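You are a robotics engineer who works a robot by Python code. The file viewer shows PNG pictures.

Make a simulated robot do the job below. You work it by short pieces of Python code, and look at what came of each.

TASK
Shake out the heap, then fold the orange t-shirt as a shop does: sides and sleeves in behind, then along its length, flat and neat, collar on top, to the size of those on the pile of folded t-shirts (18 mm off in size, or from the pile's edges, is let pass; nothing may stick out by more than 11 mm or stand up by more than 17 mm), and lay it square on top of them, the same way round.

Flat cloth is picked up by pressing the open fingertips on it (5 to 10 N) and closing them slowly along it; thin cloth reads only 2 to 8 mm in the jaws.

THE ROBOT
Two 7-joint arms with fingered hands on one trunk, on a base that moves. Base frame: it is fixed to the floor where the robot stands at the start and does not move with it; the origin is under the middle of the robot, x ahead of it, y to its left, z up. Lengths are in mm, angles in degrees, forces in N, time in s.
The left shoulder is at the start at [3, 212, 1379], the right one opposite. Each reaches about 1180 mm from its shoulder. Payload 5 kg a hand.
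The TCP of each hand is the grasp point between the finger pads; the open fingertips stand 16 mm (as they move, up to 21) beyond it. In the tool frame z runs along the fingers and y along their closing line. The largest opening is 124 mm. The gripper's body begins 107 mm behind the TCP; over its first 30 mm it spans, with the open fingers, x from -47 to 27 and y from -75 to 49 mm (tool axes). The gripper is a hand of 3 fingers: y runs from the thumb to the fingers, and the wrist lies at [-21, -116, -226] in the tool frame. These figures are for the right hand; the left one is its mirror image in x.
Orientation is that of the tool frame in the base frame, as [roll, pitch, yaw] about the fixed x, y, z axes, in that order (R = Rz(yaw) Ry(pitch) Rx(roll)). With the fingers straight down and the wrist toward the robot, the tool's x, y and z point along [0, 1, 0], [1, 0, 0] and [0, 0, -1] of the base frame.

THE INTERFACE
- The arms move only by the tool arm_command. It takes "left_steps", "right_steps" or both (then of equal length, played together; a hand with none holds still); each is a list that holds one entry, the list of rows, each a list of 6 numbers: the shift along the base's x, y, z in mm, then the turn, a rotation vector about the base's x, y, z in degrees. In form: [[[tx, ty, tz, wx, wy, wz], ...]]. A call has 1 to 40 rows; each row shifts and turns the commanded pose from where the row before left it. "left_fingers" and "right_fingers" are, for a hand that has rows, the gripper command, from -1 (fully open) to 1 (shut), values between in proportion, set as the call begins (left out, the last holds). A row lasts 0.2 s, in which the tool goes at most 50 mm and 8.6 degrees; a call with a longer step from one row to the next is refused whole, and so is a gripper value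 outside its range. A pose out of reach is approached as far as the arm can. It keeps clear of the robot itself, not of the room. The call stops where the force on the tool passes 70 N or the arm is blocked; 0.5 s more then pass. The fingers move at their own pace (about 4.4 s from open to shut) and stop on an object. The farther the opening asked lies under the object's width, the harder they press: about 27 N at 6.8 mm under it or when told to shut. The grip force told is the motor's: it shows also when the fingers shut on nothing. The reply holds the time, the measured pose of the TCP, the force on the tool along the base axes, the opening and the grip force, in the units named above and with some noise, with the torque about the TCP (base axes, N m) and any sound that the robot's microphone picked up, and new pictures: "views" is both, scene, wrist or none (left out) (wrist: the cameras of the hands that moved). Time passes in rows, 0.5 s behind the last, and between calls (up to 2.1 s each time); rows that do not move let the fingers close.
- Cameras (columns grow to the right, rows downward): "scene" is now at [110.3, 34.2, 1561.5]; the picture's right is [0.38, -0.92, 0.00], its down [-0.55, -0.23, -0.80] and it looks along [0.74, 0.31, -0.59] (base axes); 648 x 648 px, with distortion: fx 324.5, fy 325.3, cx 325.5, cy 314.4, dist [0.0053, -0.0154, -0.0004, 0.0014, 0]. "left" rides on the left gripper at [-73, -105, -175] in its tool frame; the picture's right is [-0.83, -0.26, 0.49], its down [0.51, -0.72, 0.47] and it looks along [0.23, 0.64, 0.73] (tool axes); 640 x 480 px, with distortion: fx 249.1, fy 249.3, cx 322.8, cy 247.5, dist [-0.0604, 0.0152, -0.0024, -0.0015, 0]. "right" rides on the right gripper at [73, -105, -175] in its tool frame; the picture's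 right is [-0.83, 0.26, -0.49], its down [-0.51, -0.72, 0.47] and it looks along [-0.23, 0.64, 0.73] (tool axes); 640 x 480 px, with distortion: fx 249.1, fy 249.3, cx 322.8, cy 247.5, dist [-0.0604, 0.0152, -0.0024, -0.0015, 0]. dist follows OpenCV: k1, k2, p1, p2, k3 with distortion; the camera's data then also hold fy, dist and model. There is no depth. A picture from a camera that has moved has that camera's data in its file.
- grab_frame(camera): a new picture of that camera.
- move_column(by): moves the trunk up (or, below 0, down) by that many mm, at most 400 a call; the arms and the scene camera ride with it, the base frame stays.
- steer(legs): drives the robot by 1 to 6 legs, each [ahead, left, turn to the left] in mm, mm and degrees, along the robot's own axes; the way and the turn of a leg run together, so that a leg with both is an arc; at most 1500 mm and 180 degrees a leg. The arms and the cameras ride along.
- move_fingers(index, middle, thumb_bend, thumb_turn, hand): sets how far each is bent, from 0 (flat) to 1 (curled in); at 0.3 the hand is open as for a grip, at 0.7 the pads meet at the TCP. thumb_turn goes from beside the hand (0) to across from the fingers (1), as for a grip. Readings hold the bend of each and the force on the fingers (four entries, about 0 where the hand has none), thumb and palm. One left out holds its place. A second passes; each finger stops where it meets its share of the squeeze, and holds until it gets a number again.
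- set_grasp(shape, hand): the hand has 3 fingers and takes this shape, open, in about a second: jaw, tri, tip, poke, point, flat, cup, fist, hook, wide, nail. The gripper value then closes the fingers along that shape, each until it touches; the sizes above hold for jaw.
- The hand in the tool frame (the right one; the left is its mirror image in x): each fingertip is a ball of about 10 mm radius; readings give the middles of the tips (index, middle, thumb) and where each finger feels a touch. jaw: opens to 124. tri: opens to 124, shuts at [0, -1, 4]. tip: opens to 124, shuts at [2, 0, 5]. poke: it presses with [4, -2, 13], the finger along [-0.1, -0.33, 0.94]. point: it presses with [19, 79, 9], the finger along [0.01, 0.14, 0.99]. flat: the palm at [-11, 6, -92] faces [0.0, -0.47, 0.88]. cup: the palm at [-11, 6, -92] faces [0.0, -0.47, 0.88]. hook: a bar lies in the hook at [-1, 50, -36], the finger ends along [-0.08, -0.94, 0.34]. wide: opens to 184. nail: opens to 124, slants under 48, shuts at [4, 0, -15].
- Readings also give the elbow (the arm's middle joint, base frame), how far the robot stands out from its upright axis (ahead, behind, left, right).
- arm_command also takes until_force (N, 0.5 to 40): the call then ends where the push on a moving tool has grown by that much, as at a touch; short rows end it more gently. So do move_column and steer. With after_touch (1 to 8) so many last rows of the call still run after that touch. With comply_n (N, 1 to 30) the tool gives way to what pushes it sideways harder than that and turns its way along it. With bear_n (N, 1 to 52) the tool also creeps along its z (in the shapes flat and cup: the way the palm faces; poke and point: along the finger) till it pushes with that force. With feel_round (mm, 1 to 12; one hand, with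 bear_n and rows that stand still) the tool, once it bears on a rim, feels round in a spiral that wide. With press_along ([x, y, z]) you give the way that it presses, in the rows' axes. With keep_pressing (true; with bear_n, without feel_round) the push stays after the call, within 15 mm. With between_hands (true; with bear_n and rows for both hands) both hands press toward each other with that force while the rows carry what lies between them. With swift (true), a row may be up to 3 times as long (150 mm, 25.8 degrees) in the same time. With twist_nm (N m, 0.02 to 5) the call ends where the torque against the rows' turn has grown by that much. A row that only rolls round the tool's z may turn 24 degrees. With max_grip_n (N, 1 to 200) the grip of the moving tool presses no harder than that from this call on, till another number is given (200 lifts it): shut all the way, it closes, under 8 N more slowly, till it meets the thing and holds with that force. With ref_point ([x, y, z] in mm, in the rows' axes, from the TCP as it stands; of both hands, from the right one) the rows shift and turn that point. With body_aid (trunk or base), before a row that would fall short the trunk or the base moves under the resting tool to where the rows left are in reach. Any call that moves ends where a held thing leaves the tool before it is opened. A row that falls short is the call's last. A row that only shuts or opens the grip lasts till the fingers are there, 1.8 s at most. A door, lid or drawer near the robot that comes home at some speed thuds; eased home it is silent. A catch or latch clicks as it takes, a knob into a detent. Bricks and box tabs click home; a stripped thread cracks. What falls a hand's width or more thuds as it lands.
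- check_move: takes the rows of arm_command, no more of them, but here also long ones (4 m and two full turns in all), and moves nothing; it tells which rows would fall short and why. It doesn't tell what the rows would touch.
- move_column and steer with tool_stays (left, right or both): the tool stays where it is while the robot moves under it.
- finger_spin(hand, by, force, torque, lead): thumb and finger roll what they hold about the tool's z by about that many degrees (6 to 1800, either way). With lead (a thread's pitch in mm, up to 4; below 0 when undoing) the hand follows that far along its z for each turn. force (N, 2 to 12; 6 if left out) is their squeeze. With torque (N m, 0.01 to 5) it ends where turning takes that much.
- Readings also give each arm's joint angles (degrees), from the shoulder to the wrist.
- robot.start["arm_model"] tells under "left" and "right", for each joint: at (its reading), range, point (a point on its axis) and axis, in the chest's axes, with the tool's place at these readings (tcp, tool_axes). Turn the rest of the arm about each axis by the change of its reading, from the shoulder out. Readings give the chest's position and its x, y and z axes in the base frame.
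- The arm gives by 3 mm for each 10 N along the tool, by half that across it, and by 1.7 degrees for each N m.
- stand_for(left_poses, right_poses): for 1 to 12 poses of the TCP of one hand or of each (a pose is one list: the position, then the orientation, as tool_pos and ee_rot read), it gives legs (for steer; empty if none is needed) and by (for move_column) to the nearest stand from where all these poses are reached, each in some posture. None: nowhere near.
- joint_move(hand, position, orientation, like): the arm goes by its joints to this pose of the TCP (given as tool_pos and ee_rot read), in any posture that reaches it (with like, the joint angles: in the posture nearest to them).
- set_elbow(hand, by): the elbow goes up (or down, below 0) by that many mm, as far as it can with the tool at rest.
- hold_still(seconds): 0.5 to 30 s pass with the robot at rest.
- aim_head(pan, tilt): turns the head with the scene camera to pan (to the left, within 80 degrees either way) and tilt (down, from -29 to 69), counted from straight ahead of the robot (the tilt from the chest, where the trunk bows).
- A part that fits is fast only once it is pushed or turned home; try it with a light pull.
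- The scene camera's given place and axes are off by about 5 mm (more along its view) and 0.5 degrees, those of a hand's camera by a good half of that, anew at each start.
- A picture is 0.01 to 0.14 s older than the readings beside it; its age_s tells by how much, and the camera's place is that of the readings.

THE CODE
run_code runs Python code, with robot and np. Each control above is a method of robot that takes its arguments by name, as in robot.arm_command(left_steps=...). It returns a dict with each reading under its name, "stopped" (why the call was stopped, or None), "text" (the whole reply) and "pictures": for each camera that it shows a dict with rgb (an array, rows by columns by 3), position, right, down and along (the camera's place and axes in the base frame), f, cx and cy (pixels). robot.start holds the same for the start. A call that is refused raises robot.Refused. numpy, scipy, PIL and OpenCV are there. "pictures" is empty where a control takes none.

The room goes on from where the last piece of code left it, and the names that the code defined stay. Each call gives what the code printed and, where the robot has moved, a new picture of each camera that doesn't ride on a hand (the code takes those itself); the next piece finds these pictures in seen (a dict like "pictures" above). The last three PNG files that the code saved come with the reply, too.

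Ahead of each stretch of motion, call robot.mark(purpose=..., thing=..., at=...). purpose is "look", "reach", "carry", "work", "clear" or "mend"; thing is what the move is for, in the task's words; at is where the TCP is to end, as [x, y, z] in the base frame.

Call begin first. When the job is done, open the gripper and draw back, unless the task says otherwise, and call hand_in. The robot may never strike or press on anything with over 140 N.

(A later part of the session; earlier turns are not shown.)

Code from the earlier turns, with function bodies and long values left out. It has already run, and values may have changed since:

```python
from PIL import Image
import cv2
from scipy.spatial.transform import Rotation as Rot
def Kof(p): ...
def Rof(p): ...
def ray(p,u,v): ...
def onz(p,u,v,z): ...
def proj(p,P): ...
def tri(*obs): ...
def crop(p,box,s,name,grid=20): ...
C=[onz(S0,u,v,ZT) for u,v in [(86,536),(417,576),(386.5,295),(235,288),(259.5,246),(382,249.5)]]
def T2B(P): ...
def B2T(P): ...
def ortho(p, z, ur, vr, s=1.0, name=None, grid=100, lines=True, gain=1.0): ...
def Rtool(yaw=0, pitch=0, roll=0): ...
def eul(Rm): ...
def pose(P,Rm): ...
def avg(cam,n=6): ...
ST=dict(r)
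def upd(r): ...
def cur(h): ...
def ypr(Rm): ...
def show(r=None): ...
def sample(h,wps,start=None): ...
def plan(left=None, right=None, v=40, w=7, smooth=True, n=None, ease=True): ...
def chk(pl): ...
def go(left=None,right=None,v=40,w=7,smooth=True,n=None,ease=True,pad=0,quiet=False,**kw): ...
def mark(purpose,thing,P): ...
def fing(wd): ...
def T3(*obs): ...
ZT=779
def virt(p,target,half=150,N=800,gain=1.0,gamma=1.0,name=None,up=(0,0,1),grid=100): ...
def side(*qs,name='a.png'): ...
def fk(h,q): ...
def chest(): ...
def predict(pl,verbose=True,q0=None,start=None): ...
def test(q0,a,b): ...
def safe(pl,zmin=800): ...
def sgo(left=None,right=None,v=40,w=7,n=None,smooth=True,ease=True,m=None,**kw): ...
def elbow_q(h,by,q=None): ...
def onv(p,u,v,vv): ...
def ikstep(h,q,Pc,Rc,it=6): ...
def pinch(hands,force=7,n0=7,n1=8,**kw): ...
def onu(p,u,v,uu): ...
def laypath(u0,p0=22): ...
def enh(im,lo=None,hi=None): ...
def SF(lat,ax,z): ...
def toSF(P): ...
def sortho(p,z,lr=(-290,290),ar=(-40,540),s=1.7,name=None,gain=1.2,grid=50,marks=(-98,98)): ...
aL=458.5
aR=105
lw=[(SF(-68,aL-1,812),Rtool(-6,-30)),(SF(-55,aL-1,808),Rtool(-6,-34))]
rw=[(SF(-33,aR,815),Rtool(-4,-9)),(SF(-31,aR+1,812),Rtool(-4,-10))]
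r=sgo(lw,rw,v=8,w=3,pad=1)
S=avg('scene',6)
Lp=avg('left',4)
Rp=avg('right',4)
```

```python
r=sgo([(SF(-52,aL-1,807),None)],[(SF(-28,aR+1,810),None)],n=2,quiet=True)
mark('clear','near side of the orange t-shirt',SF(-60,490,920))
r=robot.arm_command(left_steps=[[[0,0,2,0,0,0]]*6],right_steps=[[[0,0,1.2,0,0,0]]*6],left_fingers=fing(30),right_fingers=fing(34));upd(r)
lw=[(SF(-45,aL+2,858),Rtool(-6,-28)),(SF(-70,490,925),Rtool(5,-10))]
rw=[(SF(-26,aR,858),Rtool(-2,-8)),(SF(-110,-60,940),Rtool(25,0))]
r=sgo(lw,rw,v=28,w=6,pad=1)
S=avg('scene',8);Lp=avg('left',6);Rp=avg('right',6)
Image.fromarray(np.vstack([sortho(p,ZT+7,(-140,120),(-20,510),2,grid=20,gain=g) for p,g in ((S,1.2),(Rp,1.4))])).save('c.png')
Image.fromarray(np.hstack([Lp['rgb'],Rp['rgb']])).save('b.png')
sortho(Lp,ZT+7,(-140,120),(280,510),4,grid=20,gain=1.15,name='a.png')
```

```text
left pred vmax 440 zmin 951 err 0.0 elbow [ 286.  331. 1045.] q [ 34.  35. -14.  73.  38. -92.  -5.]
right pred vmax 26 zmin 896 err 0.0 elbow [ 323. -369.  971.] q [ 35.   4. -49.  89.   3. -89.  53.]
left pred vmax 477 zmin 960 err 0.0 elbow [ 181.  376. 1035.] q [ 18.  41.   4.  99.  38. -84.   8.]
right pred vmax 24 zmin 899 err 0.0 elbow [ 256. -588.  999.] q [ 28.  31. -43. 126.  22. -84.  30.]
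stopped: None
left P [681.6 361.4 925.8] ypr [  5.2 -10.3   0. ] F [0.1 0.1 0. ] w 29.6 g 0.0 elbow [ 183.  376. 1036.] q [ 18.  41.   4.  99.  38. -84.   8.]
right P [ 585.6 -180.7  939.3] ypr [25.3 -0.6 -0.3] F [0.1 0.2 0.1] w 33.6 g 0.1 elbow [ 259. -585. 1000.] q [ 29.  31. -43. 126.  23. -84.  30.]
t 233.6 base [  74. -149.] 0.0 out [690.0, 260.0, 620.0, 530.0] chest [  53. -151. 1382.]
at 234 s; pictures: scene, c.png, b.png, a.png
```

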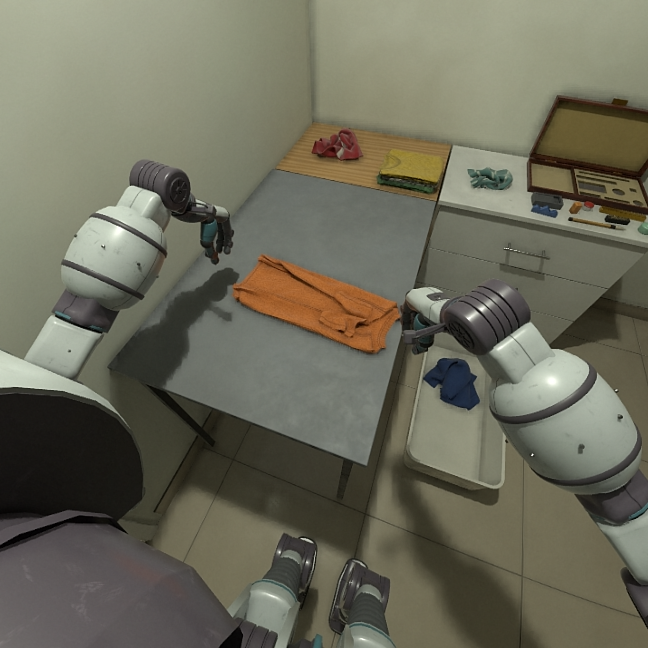

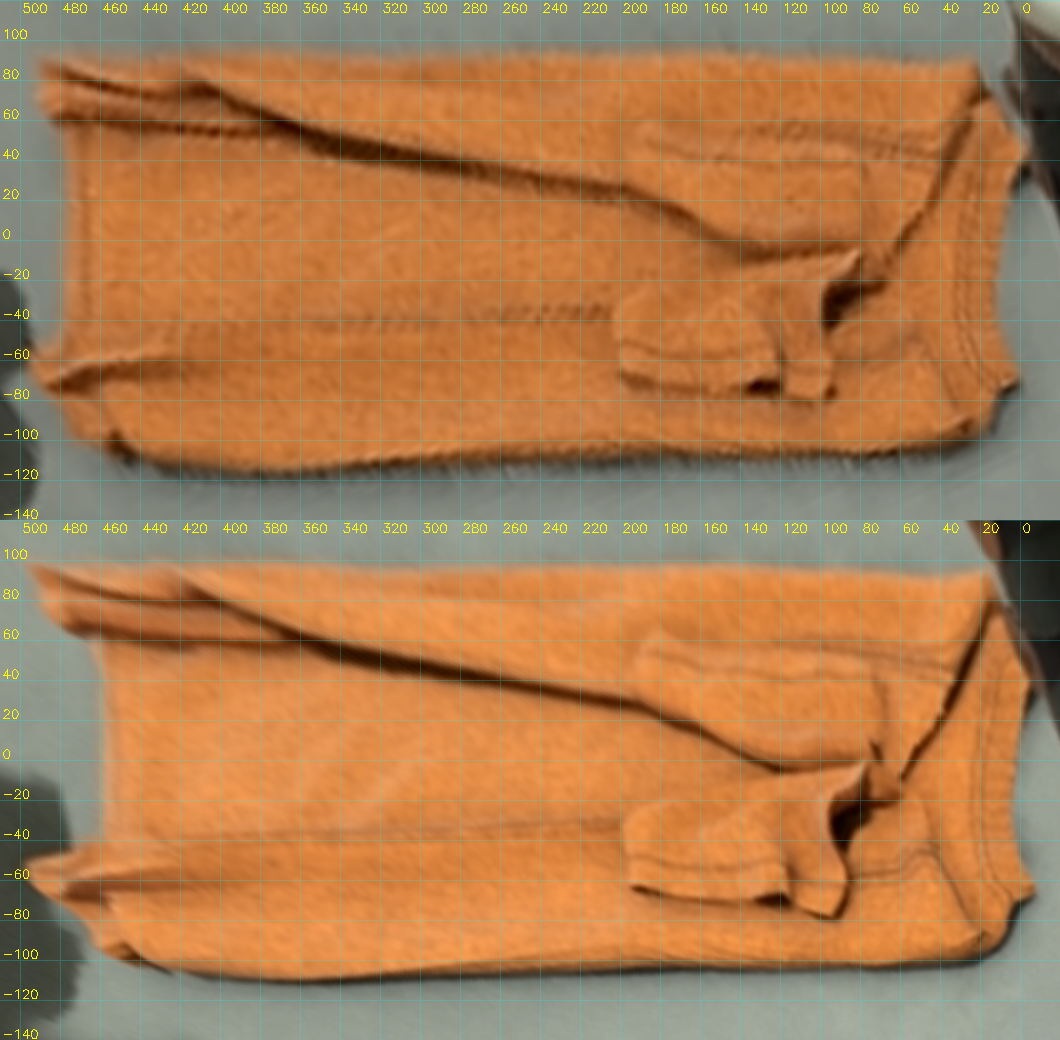

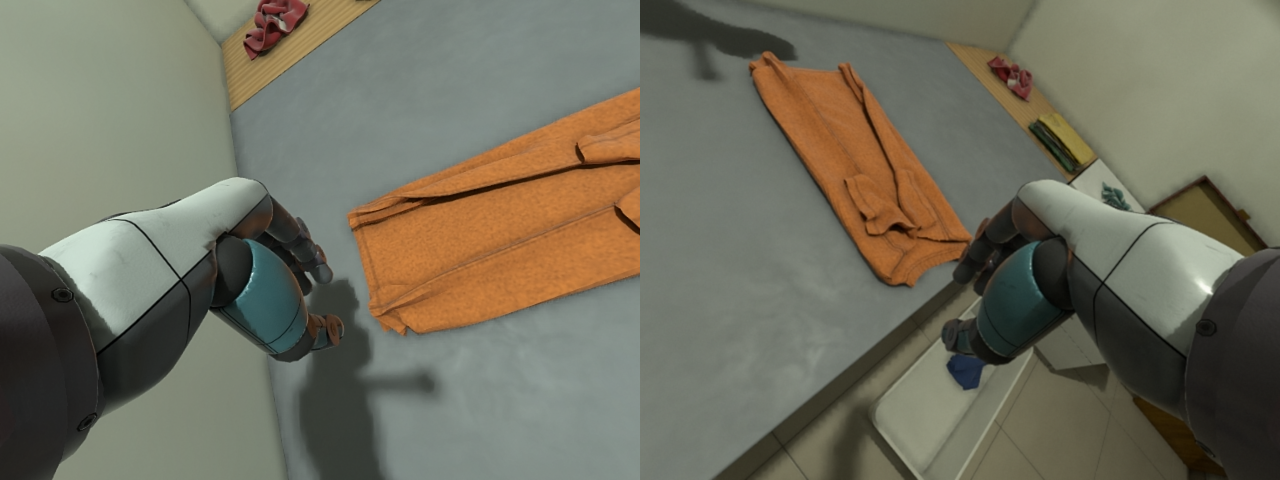

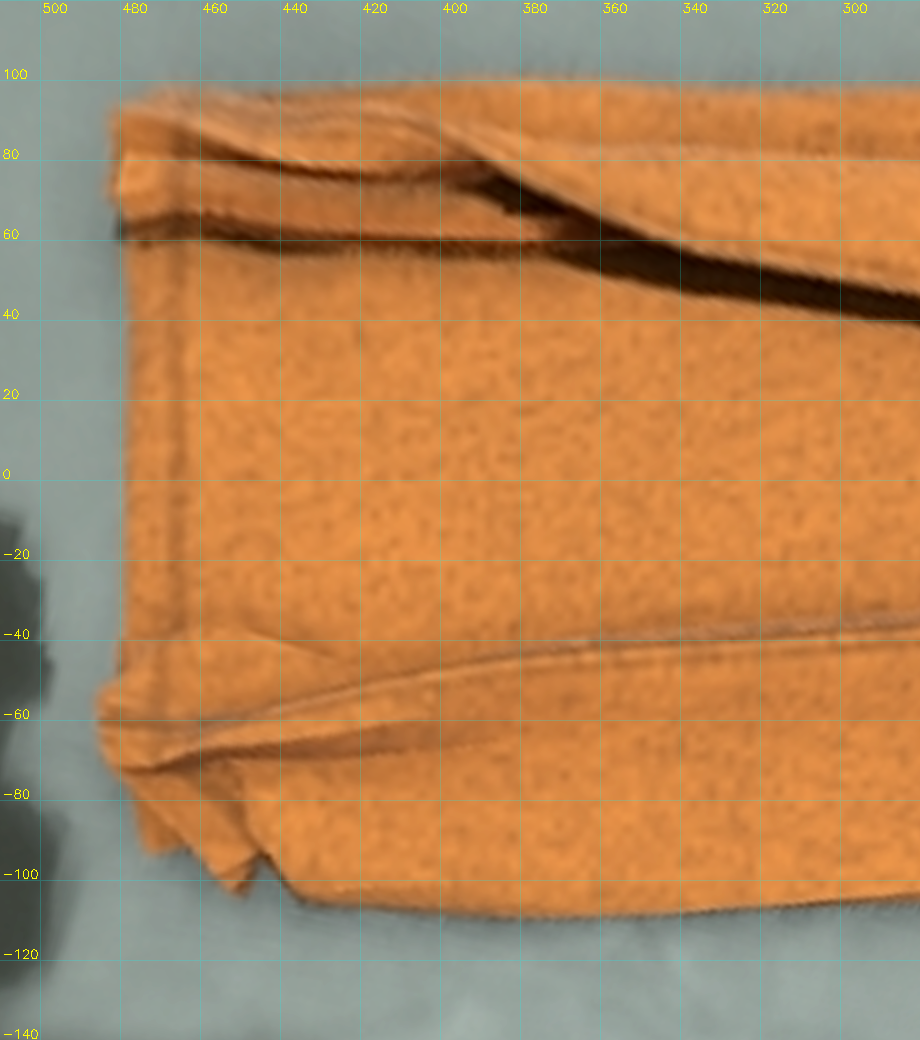

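```python
lw=[(SF(-98,466,850),Rtool(-4,0)),(SF(-92,464,818),Rtool(-6,0))]
r=sgo(lw,None,v=22,w=5,left_fingers=fing(6),pad=1,m=('work','smooth the hem corners flat',SF(-45,464,804)),quiet=True)
lw=[(SF(-68,464,811),None),(SF(-42,464,804),None)]
r=sgo(lw,None,v=7,pad=1)
La=avg('left',3)
r=sgo([(SF(-38,464,830),None),(SF(40,470,880),Rtool(-4,0))],None,v=20,pad=1)
S=avg('scene',6);Lp=avg('left',4);Rp=avg('right',6)
side(crop(La,(280,220,480,420),4,'a.png'),virt(Rp,SF(0,460,790),130,gain=1.4))
Image.fromarray(np.vstack([sortho(p,ZT+7,(-140,120),(-20,510),2,grid=20,gain=g) for p,g in ((S,1.2),(Rp,1.4))])).save('c.png')
```

```text
left pred vmax 474 zmin 924 err 0.0 elbow [ 103.  353. 1000.] q [  5.  37.   6.  98.  41. -62.  -6.]
left pred vmax 464 zmin 915 err 0.0 elbow [153. 340. 998.] q [ 13.  36.   1.  91.  40. -61.  -8.]
stopped: None
left P [705.8 332.9 804.9] ypr [-6.1 -0.1  0.1] F [ 0.4 -0.2  0.5] w 7.0 g 0.1 elbow [152. 338. 997.] q [ 13.  35.   2.  91.  40. -62.  -8.]
right P [ 585.6 -180.6  939.6] ypr [25.3 -0.6 -0.3] F [-0.2  0.2  0.4] w 33.6 g 0.0 elbow [ 260. -586. 1000.] q [ 29.  31. -43. 126.  23. -84.  30.]
t 238.5 base [  74. -149.] 0.0 out [700.0, 260.0, 590.0, 530.0] chest [  52. -151. 1383.]
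left pred vmax 455 zmin 920 err 0.0 elbow [ 240.  332. 1022.] q [ 26.  35.  -2.  85.  38. -68.  -5.]
stopped: None
left P [788.2 330.8 878.9] ypr [-4.1  0.2  0.1] F [0.2 0.  0.2] w 7.0 g 0.2 elbow [ 239.  334. 1022.] q [ 26.  35.  -2.  85.  38. -67.  -5.]
right P [ 585.7 -180.6  939.5] ypr [25.3 -0.6 -0.3] F [-0.  -0.1  0.1] w 33.6 g 0.1 elbow [ 260. -586. 1000.] q [ 29.  31. -43. 126.  23. -84.  30.]
t 241.4 base [  74. -149.] 0.0 out [780.0, 260.0, 580.0, 530.0] chest [  52. -150. 1382.]
at 241 s; pictures: scene, a.png, c.png
```

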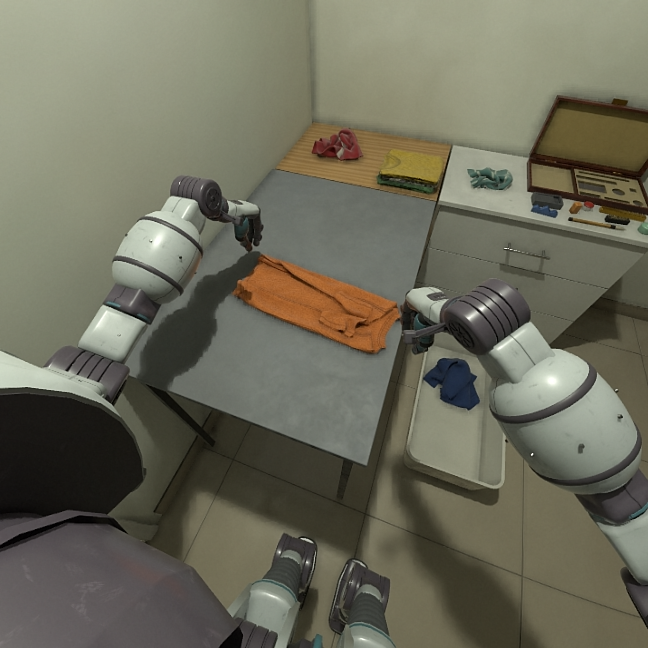

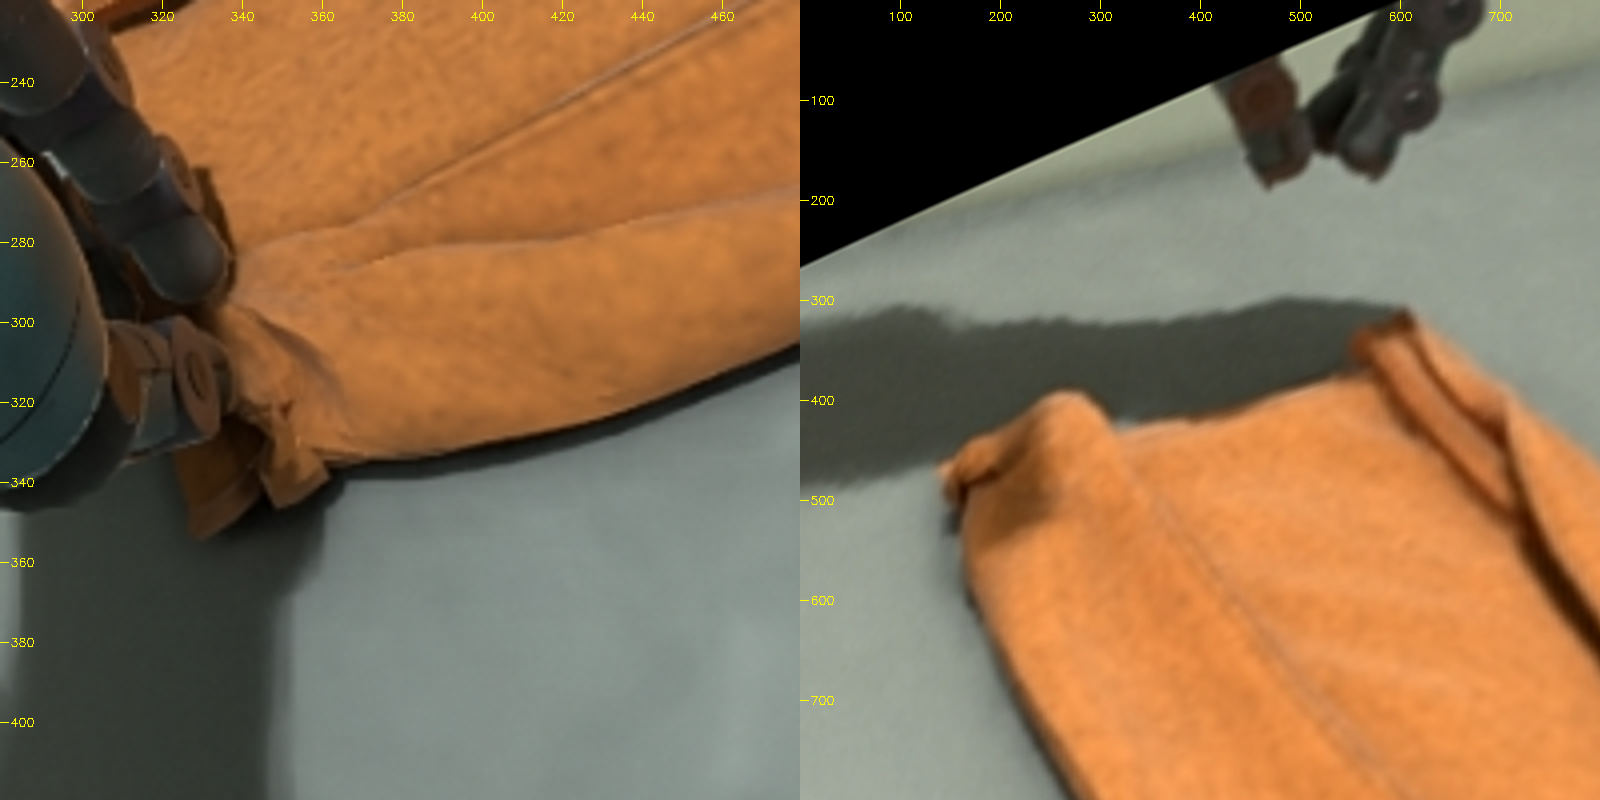

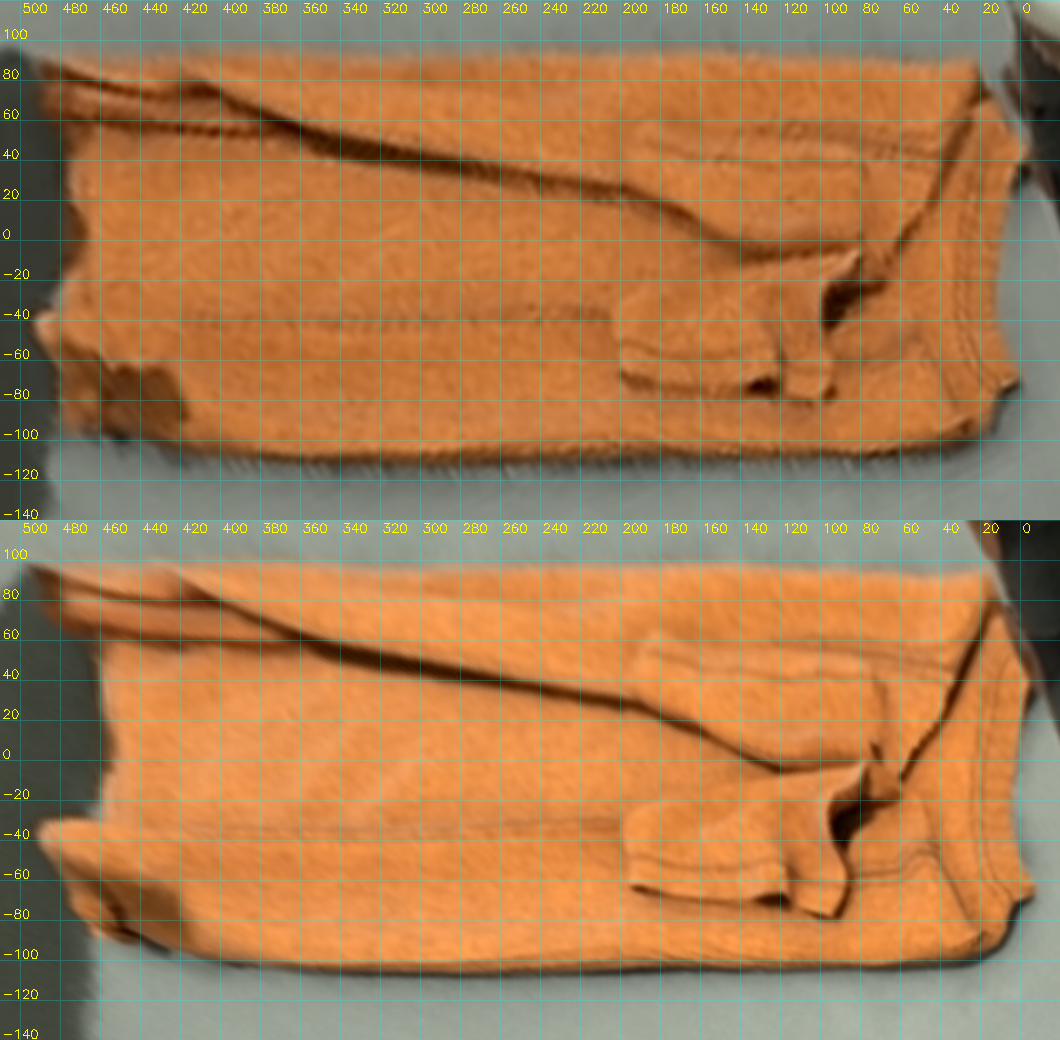

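```python
V=[Lp]
lw=[(SF(108,452,850),Rtool(-6,0)),(SF(118,450,817),Rtool(-6,0))]
r=sgo(lw,None,v=20,w=5,m=('work','smooth the hem corners flat',SF(40,455,804)),quiet=True)
La=avg('left',3)
lw=[(SF(95,452,812),None),(SF(65,454,806),None),(SF(35,456,803),None)]
r=sgo(lw,None,v=8,pad=1)
Lb=avg('left',3)
r=sgo([(SF(30,456,830),None),(SF(-10,480,885),Rtool(-8,-5))],None,v=20,pad=1)
S=avg('scene',6);Lp=avg('left',6);Rp=avg('right',6)
side(sortho(Lp,ZT+7,(-130,120),(290,510),3.2,grid=20,gain=1.15),virt(Rp,SF(0,440,790),130,gain=1.4))
side(crop(La,(270,200,470,400),4,'b.png'),crop(Lb,(270,200,470,400),4,'b.png'),name='b.png')
```

```text
left pred vmax 445 zmin 935 err 0.0 elbow [ 311.  287. 1031.] q [ 36.  29.  -8.  67.  36. -59. -12.]
left pred vmax 435 zmin 916 err 0.0 elbow [ 227.  317. 1005.] q [ 24.  33.  -4.  80.  38. -60.  -9.]
stopped: None
left P [782.1 317.8 802.3] ypr [-5.9 -0.2 -0.2] F [ 1.4 -0.4  2.1] w 6.8 g 0.0 elbow [ 229.  318. 1006.] q [ 24.  33.  -4.  80.  38. -60.  -9.]
right P [ 585.5 -180.8  939.3] ypr [25.3 -0.6 -0.2] F [-0.2  0.1  0.3] w 33.6 g 0.1 elbow [ 259. -585. 1000.] q [ 29.  31. -43. 126.  23. -84.  30.]
t 246.7 base [  74. -149.] 0.0 out [780.0, 260.0, 580.0, 530.0] chest [  52. -151. 1383.]
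left pred vmax 472 zmin 922 err 0.0 elbow [ 213.  363. 1035.] q [ 23.  39.  -2.  89.  43. -73.  -7.]
stopped: None
left P [739.2 345.7 883.8] ypr [-8.2 -4.8  0.1] F [ 0.3 -0.4 -0.1] w 7.4 g 0.0 elbow [ 212.  360. 1032.] q [ 23.  39.  -1.  89.  43. -73.  -8.]
right P [ 585.8 -180.8  939.4] ypr [25.3 -0.6 -0.3] F [ 0.2 -0.1  0.2] w 33.6 g 0.1 elbow [ 260. -586.  999.] q [ 29.  31. -43. 126.  23. -84.  30.]
t 248.7 base [  74. -149.] 0.0 out [740.0, 260.0, 610.0, 530.0] chest [  53. -151. 1382.]
at 249 s; pictures: scene, a.png, b.png
```

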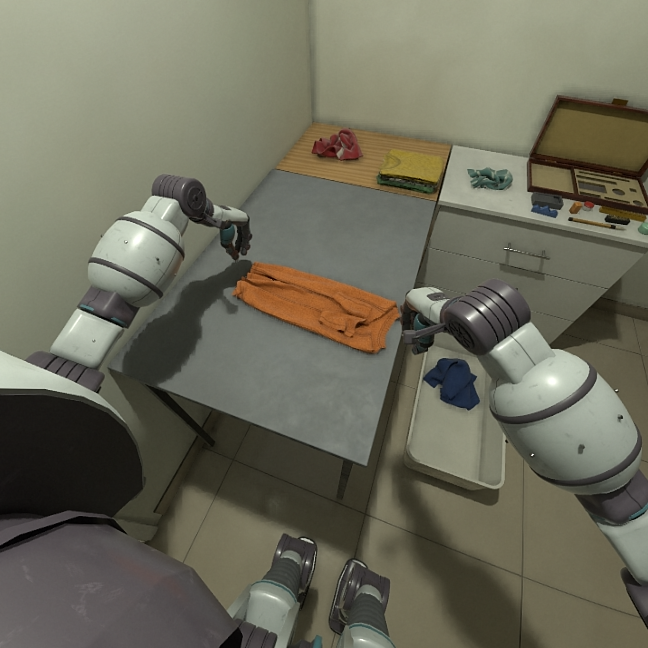

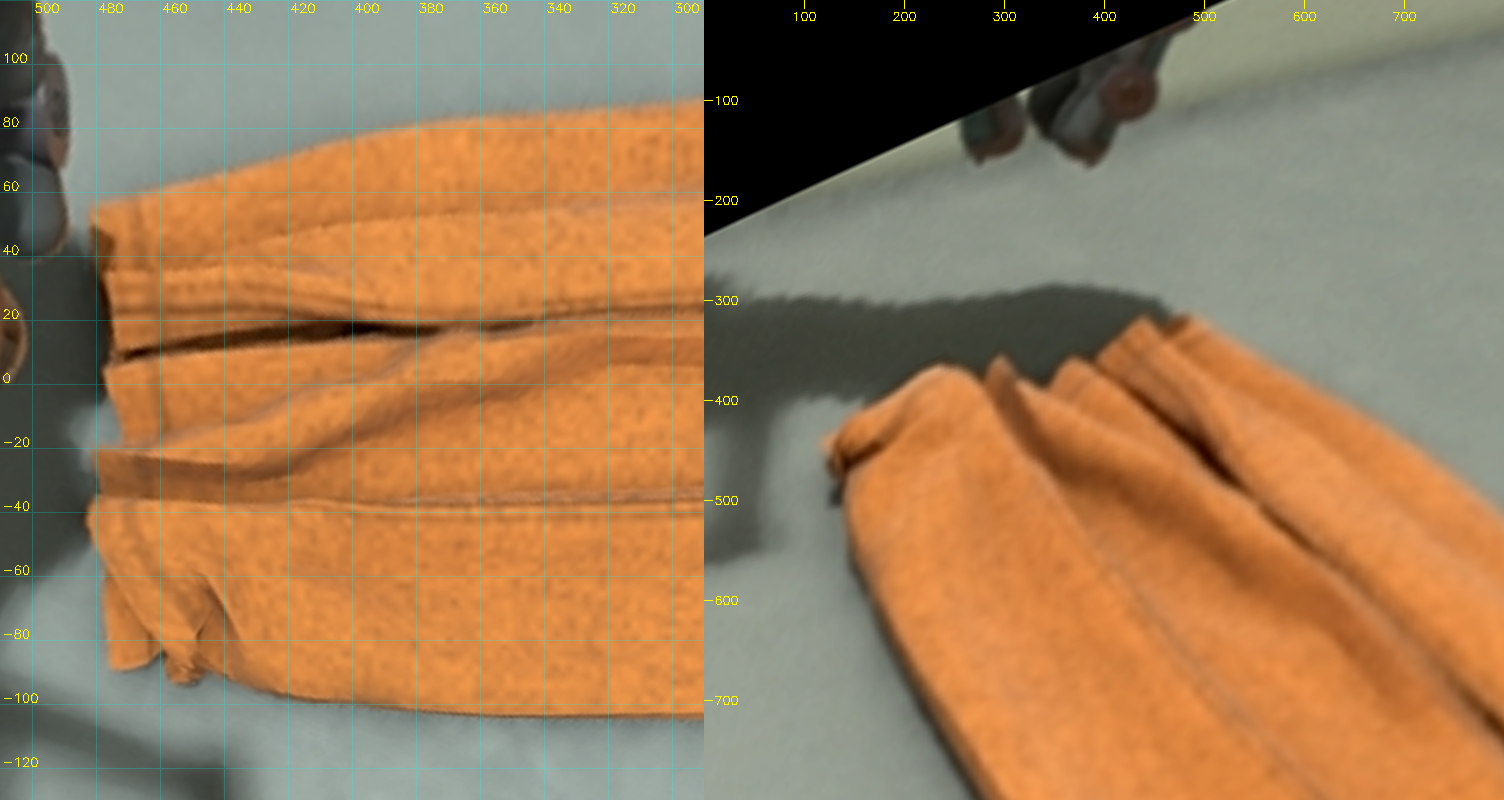

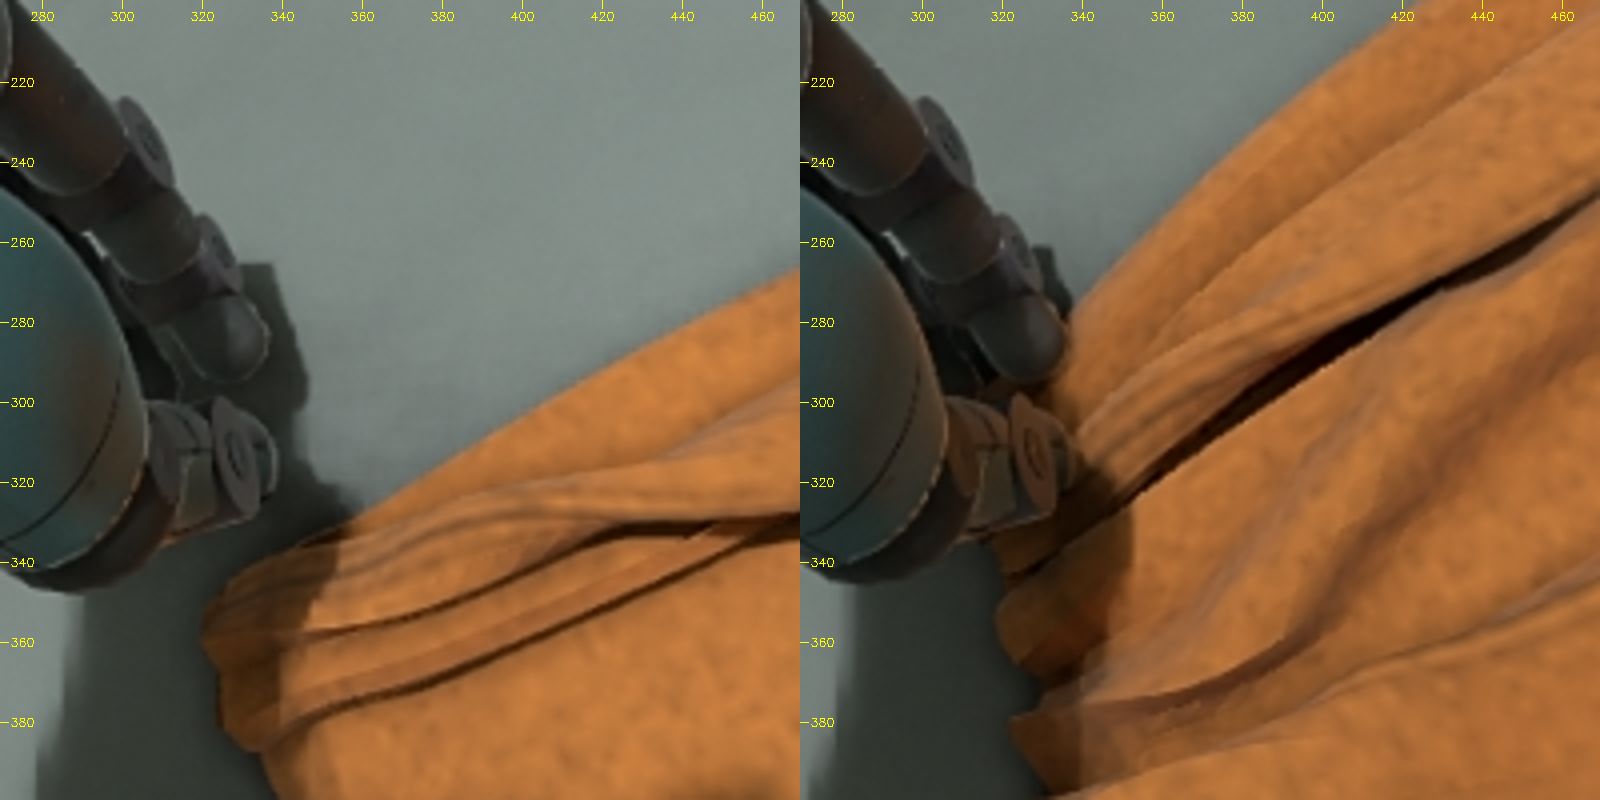

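```python
def Rgrip(h,yaw,pitch,toe):
    # toe: lean about the closing line so that the wrist goes outward
    return Rtool(yaw,pitch)@Rot.from_euler('y',toe if h=='right' else -toe,degrees=True).as_matrix()
for h in ('left','right'):
    Rm=Rgrip(h,0,15,20);print(h,B2T(Rm@np.array([-21 if h=='right' else 21,-116,-226.])).round())
bx,by_=B2T([ST['robot x, y, heading'][0],ST['robot x, y, heading'][1],0])[:2]
def virtual(P,Rm,stand):
    # pose P,Rm (table frame) seen from stand (u,v,heading) -> the same relative pose from the present stand
    Z=Rot.from_euler('z',-stand[2],degrees=True).as_matrix();d=Z@(np.array(P,float)-[stand[0],stand[1],0])
    return d+[bx,by_,0],Z@Rm
for pitch in (0,15,30,45):
  for hd in (70,78):
    st=(1075,-942,hd)
    l=virtual([1415,65,850],Rgrip('left',90,pitch,20),st);rr=virtual([1545,65,850],Rgrip('right',90,pitch,20),st)
    t=robot.stand_for(left_poses=[pose(*l)],right_poses=[pose(*rr)])['text'].replace('\n',' ');print(pitch,hd,l[0].round(),rr[0].round(),t[:120])
```

```text
left [-165.   97.  168.]
right [-165.  -97.  168.]
0 70 [1137. -125.  850.] [1181. -247.  850.] legs: [[150.0, -225.0, 0.0], [0.0, 0.0, 15.0]] by: -400.0
0 78 [1130. -273.  850.] [1157. -400.  850.] legs: [[150.0, -225.0, 0.0]] by: -300.0
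15 70 [1137. -125.  850.] [1181. -247.  850.] legs: [[150.0, -225.0, 0.0]] by: -400.0
15 78 [1130. -273.  850.] [1157. -400.  850.] legs: [[150.0, -225.0, 0.0]] by: -200.0
30 70 [1137. -125.  850.] [1181. -247.  850.] legs: [[150.0, -225.0, 0.0]] by: -300.0
30 78 [1130. -273.  850.] [1157. -400.  850.] legs: [[150.0, -225.0, 0.0]] by: -200.0
45 70 [1137. -125.  850.] [1181. -247.  850.] legs: [[150.0, -225.0, 0.0]] by: -300.0
45 78 [1130. -273.  850.] [1157. -400.  850.] legs: [] by: -500.0
at 249 s; pictures: scene
```

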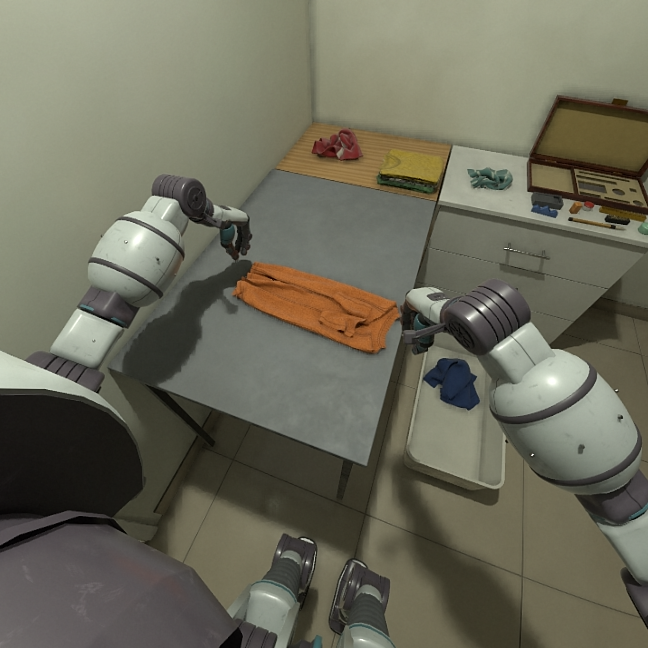

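```python
def longrow(h,P,Rm):
    P0,R0_=cur(h);return [[list(T2B(np.array(P)-P0))+list(np.degrees(Rot.from_matrix(Rm@R0_.T).as_rotvec()))]]
for pitch in (0,20,45):
    for d in (950,1000,1050,1100,1150,1200):
        P=[bx+d,by_-70,850];t=robot.check_move(right_steps=longrow('right',P,Rgrip('right',10,pitch,20)))['text']
        print(pitch,d,t.split('\n')[0][:330])
```

```text
0 950 every row is in reach
0 1000 right hand would fall short: row 1 (row 1: the arm is stretched; short by 39.0 mm and 2.0 degrees; the last pose is in reach with the trunk moved by -150.0 mm; with body_aid the robot looks for a place from which the rows are in reach)
0 1050 right hand would fall short: row 1 (row 1: the arm is stretched; short by 87.0 mm and 4.0 degrees; the last pose is in reach with the trunk moved by -100.0 mm; with body_aid the robot looks for a place from which the rows are in reach)
0 1100 right hand would fall short: row 1 (row 1: the arm is stretched; short by 136.0 mm and 6.0 degrees; the last pose is in reach with the trunk moved by -250.0 mm; with body_aid the robot looks for a place from which the rows are in reach)
0 1150 right hand would fall short: row 1 (row 1: the arm is stretched; short by 185.0 mm and 7.0 degrees; the last pose is in reach with the trunk moved by -450.0 mm; with body_aid the robot looks for a place from which the rows are in reach)
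0 1200 right hand would fall short: row 1 (row 1: the arm is stretched; short by 232.0 mm and 8.0 degrees; no clear posture reaches the last pose from here; it does with the base 200.0 mm ahead and 0.0 to the left and the trunk moved by -150.0; with body_aid the robot looks for a place from which the rows are in reach)
20 950 every row is in reach
20 1000 every row is in reach
20 1050 right hand would fall short: row 1 (row 1: the arm is stretched; short by 50.0 mm and 3.0 degrees; the last pose is in reach with the trunk moved by -150.0 mm; with body_aid the robot looks for a place from which the rows are in reach)
20 1100 right hand would fall short: row 1 (row 1: the arm is stretched; short by 100.0 mm and 6.0 degrees; the last pose is in reach with the trunk moved by -100.0 mm; with body_aid the robot looks for a place from which the rows are in reach)
20 1150 right hand would fall short: row 1 (row 1: the arm is stretched; short by 149.0 mm and 7.0 degrees; the last pose is in reach with the trunk moved by -250.0 mm; with body_aid the robot looks for a place from which the rows are in reach)
20 1200 right hand would fall short: row 1 (row 1: the arm is stretched; short by 199.0 mm and 9.0 degrees; the last pose is in reach with the trunk moved by -400.0 mm; with body_aid the robot looks for a place from which the rows are in reach)
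45 950 every row is in reach
45 1000 every row is in reach
45 1050 right hand would fall short: row 1 (row 1: the arm is stretched; short by 42.0 mm and 4.0 degrees; the last pose is in reach with the trunk moved by -150.0 mm; with body_aid the robot looks for a place from which the rows are in reach)
45 1100 right hand would fall short: row 1 (row 1: the arm is stretched; short by 87.0 mm and 7.0 degrees; the last pose is in reach with the trunk moved by -200.0 mm; with body_aid the robot looks for a place from which the rows are in reach)
45 1150 right hand would fall short: row 1 (row 1: the arm is stretched; short by 133.0 mm and 10.0 degrees; the last pose is in reach with the trunk moved by -150.0 mm; with body_aid the robot looks for a place from which the rows are in reach)
45 1200 right hand would fall short: row 1 (row 1: the arm is stretched; short by 180.0 mm and 13.0 degrees; the last pose is in reach with the trunk moved by -300.0 mm; with body_aid the robot looks for a place from which the rows are in reach)
at 249 s; pictures: scene
```

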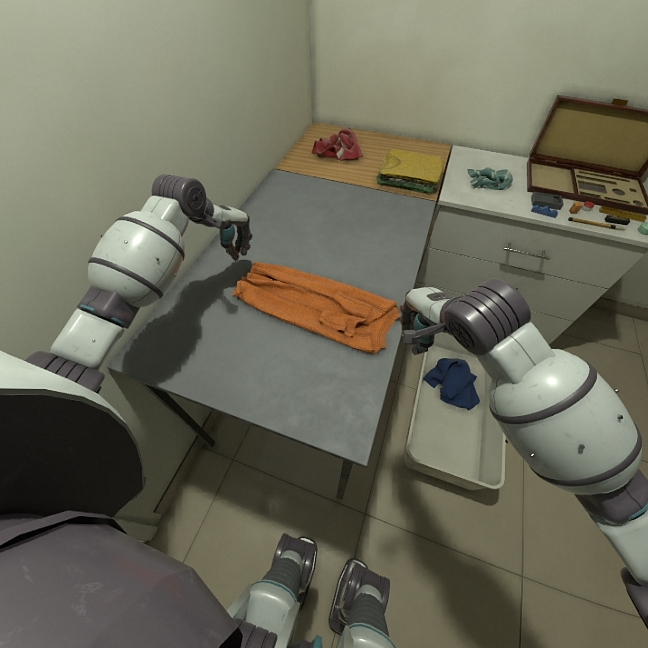

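```python
V1=Lp
r=sgo([(SF(30,455,845),Rtool(-6,0)),(SF(36,452,812),Rtool(-6,0))],None,v=20,w=5,m=('mend','far hem corner of the orange t-shirt',SF(72,452,803)),quiet=True)
r=robot.arm_command(left_steps=[[[0]*6]*4],bear_n=3);show(r)
d=T2B(np.array(SF(36,0,0))-np.array(SF(0,0,0)))/7
r=robot.arm_command(left_steps=[[[d[0],d[1],0,0,0,0]]*7],bear_n=3);show(r);print(toSF(cur('left')[0]))
P=toSF(cur('left')[0])
r=sgo([(SF(P[0],P[1],835),None),(SF(40,485,890),Rtool(-12,-5))],None,v=20,pad=1)
S=avg('scene',6);Lp=avg('left',6);Rp=avg('right',6)
side(sortho(Lp,ZT+7,(-130,120),(290,510),3.2,grid=20,gain=1.15),virt(Rp,SF(0,440,790),130,gain=1.4))
sortho(S,ZT+7,(-140,120),(-20,510),2,grid=20,name='b.png')
```

```text
left pred vmax 467 zmin 922 err 0.0 elbow [ 229.  316. 1005.] q [ 24.  32.  -4.  81.  38. -62.  -8.]
stopped: None
left P [783.2 313.6 807.7] ypr [-5.8 -0.1  0. ] F [ 0.2 -0.4  0.7] w 7.4 g 0.1 elbow [ 229.  316. 1005.] q [ 24.  32.  -4.  81.  38. -61.  -8.]
right P [ 585.7 -180.6  939.5] ypr [25.3 -0.6 -0.3] F [-0.   0.3  0.1] w 33.6 g 0.0 elbow [ 260. -586.  999.] q [ 29.  31. -43. 126.  23. -84.  30.]
t 251.8 base [  74. -149.] 0.0 out [780.0, 260.0, 570.0, 530.0] chest [  53. -151. 1382.]
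stopped: None
left P [818.1 309.7 801.2] ypr [-5.8 -0.2 -0.1] F [-0.1  0.4  1.6] w 7.6 g 0.0 elbow [ 265.  302. 1012.] q [ 29.  31.  -6.  74.  37. -60. -10.]
right P [ 585.7 -180.6  939.4] ypr [25.3 -0.6 -0.3] F [0.1 0.1 0.3] w 33.6 g 0.1 elbow [ 260. -586.  999.] q [ 29.  31. -43. 126.  23. -84.  30.]
t 253.7 base [  74. -149.] 0.0 out [810.0, 260.0, 570.0, 530.0] chest [  53. -151. 1382.]
[ 71.5 452. ]
left pred vmax 470 zmin 923 err 0.0 elbow [ 266.  348. 1048.] q [ 31.  37.  -5.  80.  45. -73. -15.]
stopped: None
left P [790.  346.3 888.8] ypr [-12.   -4.7  -0.1] F [ 0.5 -0.1  0.1] w 7.0 g 0.2 elbow [ 265.  349. 1048.] q [ 31.  37.  -5.  80.  45. -72. -14.]
right P [ 585.8 -180.7  939.5] ypr [25.3 -0.6 -0.3] F [-0.2  0.2 -0.1] w 33.6 g 0.1 elbow [ 260. -586.  999.] q [ 29.  31. -43. 126.  23. -84.  30.]
t 255.8 base [  74. -149.] 0.0 out [790.0, 260.0, 610.0, 530.0] chest [  53. -151. 1382.]
at 256 s; pictures: scene, a.png, b.png
```

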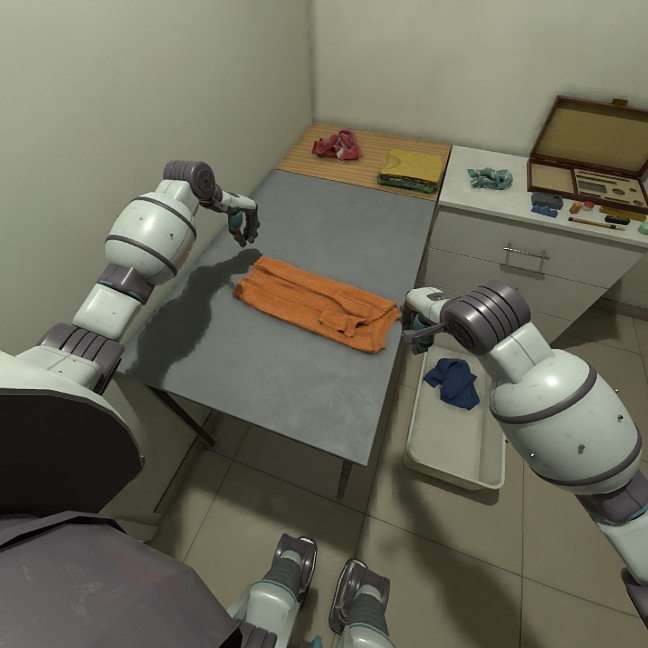

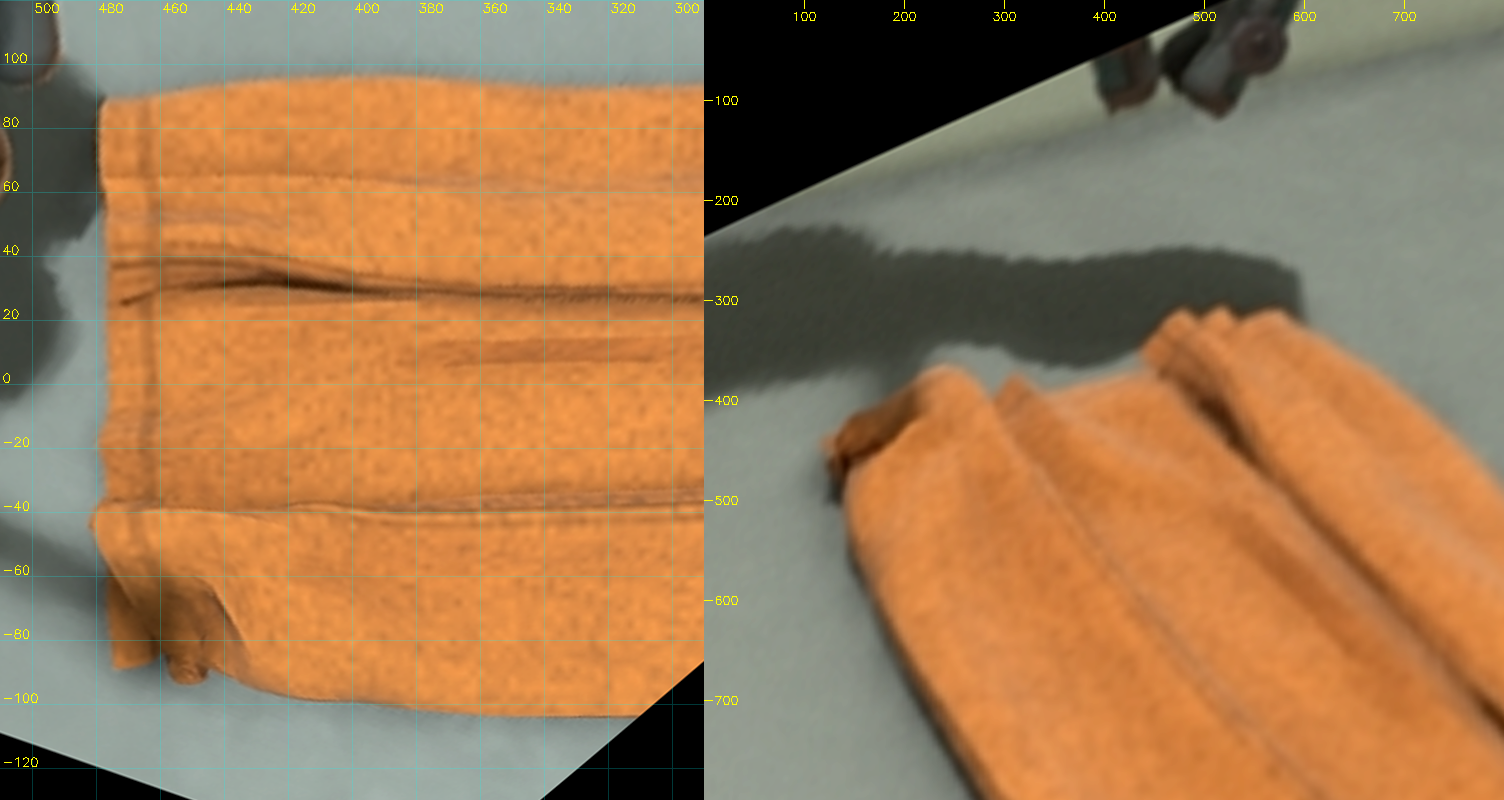

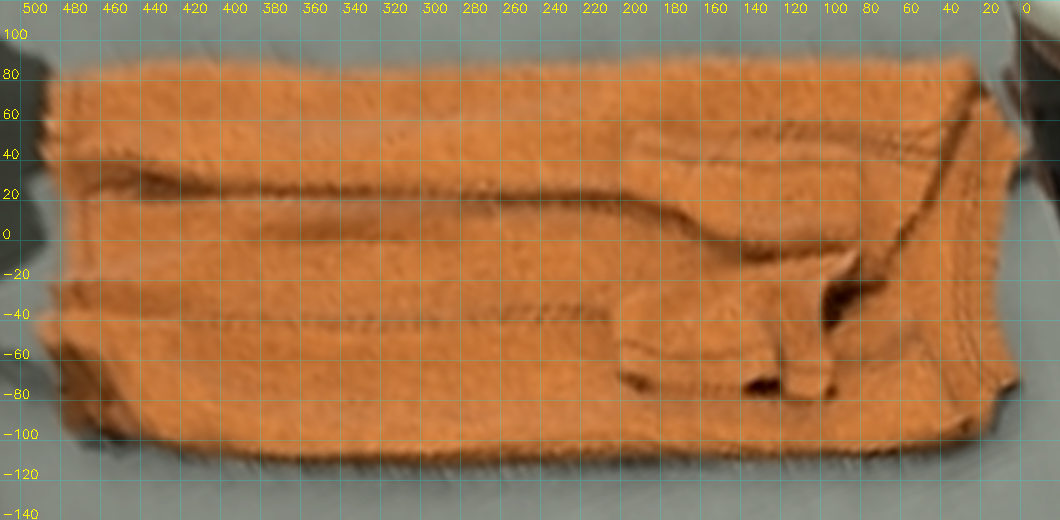

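```python
from scipy.ndimage import gaussian_filter as gf
import matplotlib;matplotlib.use('Agg');import matplotlib.pyplot as plt
def warpg(p,P,shape):
    uv=proj(p,T2B(P)).astype(np.float32);g=np.log(p['rgb'].astype(np.float32)@np.array([.5,.4,.1],np.float32)+8)
    return cv2.remap(g,uv[:,0].reshape(shape),uv[:,1].reshape(shape),cv2.INTER_LINEAR,borderValue=np.nan)
def sweep(ps,XY,shape,zs,hp=4,win=5):
    sc=[]
    for z in zs:
        P=np.c_[XY,np.full(len(XY),z)];W=[]
        for p in ps:
            g=warpg(p,P,shape);bad=np.isnan(g);g=np.where(bad,np.nanmean(g),g);g=gf(g,.7)-gf(g,hp);g[gf(bad*1.,hp)>.02]=0
            W.append(g/np.sqrt(gf(g*g,win)+1e-6))
        s=0;n=0
        for i in range(len(W)):
            for j in range(i): s=s+gf(W[i]*W[j],win);n+=1
        sc.append(s/n)
    sc=np.array(sc);k=sc.argmax(0);return np.array(zs)[k].astype(float),sc.max(0)
def sgrid(lr,ar,s=1):
    H=int((lr[1]-lr[0])*s);W=int((ar[1]-ar[0])*s)
    Lg,Ag=np.meshgrid(lr[1]-(np.arange(H)+.5)/s,ar[1]-(np.arange(W)+.5)/s,indexing='ij')
    return np.array(SF(Lg.ravel(),Ag.ravel(),np.zeros(Lg.size))).T[:,:2],(H,W)
def hplot(Z,C,ext,name='a.png',thr=.45,vmin=775,vmax=815):
    plt.figure(figsize=(12,12*Z.shape[0]/Z.shape[1]*.85+.6));plt.imshow(np.where(C>thr,Z,np.nan),extent=ext,cmap='turbo',vmin=vmin,vmax=vmax);plt.colorbar();plt.tight_layout();plt.savefig(name,dpi=90);plt.close()
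lr,ar=(-125,20),(320,500);XY,sh=sgrid(lr,ar)
Z,C=sweep([V1,Lp],XY,sh,np.arange(765,825,1.));hplot(Z,C,(ar[1],ar[0],lr[0],lr[1]))
```

```text
Traceback (most recent call last):
  File "code76", line 3, in <module>
    import matplotlib;matplotlib.use('Agg');import matplotlib.pyplot as plt
    ^^^^^^^^^^^^^^^^^
ModuleNotFoundError: No module named 'matplotlib'
at 256 s; pictures: none, as the robot has not moved
```

```python
def warpg(p,P,shape):
    uv=proj(p,T2B(P)).astype(np.float32);g=np.log(p['rgb'].astype(np.float32)@np.array([.5,.4,.1],np.float32)+8)
    return cv2.remap(g,uv[:,0].reshape(shape),uv[:,1].reshape(shape),cv2.INTER_LINEAR,borderValue=np.nan)
def sweep(ps,XY,shape,zs,hp=4,win=5):
    sc=[]
    for z in zs:
        P=np.c_[XY,np.full(len(XY),z)];W=[]
        for p in ps:
            g=warpg(p,P,shape);bad=np.isnan(g);g=np.where(bad,np.nanmean(g),g);g=gf(g,.7)-gf(g,hp);g[gf(bad*1.,hp)>.02]=0
            W.append(g/np.sqrt(gf(g*g,win)+1e-6))
        s=0;n=0
        for i in range(len(W)):
            for j in range(i): s=s+gf(W[i]*W[j],win);n+=1
        sc.append(s/n)
    sc=np.array(sc);k=sc.argmax(0);return np.array(zs)[k].astype(float),sc.max(0)
def sgrid(lr,ar,s=1):
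    H=int((lr[1]-lr[0])*s);W=int((ar[1]-ar[0])*s)
    Lg,Ag=np.meshgrid(lr[1]-(np.arange(H)+.5)/s,ar[1]-(np.arange(W)+.5)/s,indexing='ij')
    return np.array(SF(Lg.ravel(),Ag.ravel(),np.zeros(Lg.size))).T[:,:2],(H,W)
def hplot(Z,C,lr,ar,name='a.png',thr=.45,vmin=775,vmax=815,k=4,step=20,z0=779):
    im=cv2.applyColorMap(np.clip((Z-vmin)/(vmax-vmin)*255,0,255).astype(np.uint8),cv2.COLORMAP_TURBO)[...,::-1].copy();im[C<thr]=40
    im=np.ascontiguousarray(im.repeat(k,0).repeat(k,1))
    for i in range(step//2,Z.shape[0],step):
        for j in range(step//2,Z.shape[1],step):
            m=C[i-4:i+5,j-4:j+5]>thr
            if m.sum()>25: cv2.putText(im,str(int(np.median(Z[i-4:i+5,j-4:j+5][m])-z0)),(j*k-8,i*k+4),0,.45,(0,0,0),1)
    for i in range(0,Z.shape[0],step): cv2.putText(im,str(int(lr[1]-i)),(0,i*k+10),0,.38,(255,255,255),1)
    for j in range(step,Z.shape[1],step): cv2.putText(im,str(int(ar[1]-j)),(j*k,10),0,.38,(255,255,255),1)
    if name: Image.fromarray(im).save(name)
    return im
lr,ar=(-120,20),(320,500);XY,sh=sgrid(lr,ar)
Z,C=sweep([V1,Lp],XY,sh,np.arange(765,825,1.));im=hplot(Z,C,lr,ar,step=10,k=4);side(im,sortho(V1,ZT+12,lr,ar,4,grid=20))
```

```text
at 256 s; pictures: a.png
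```

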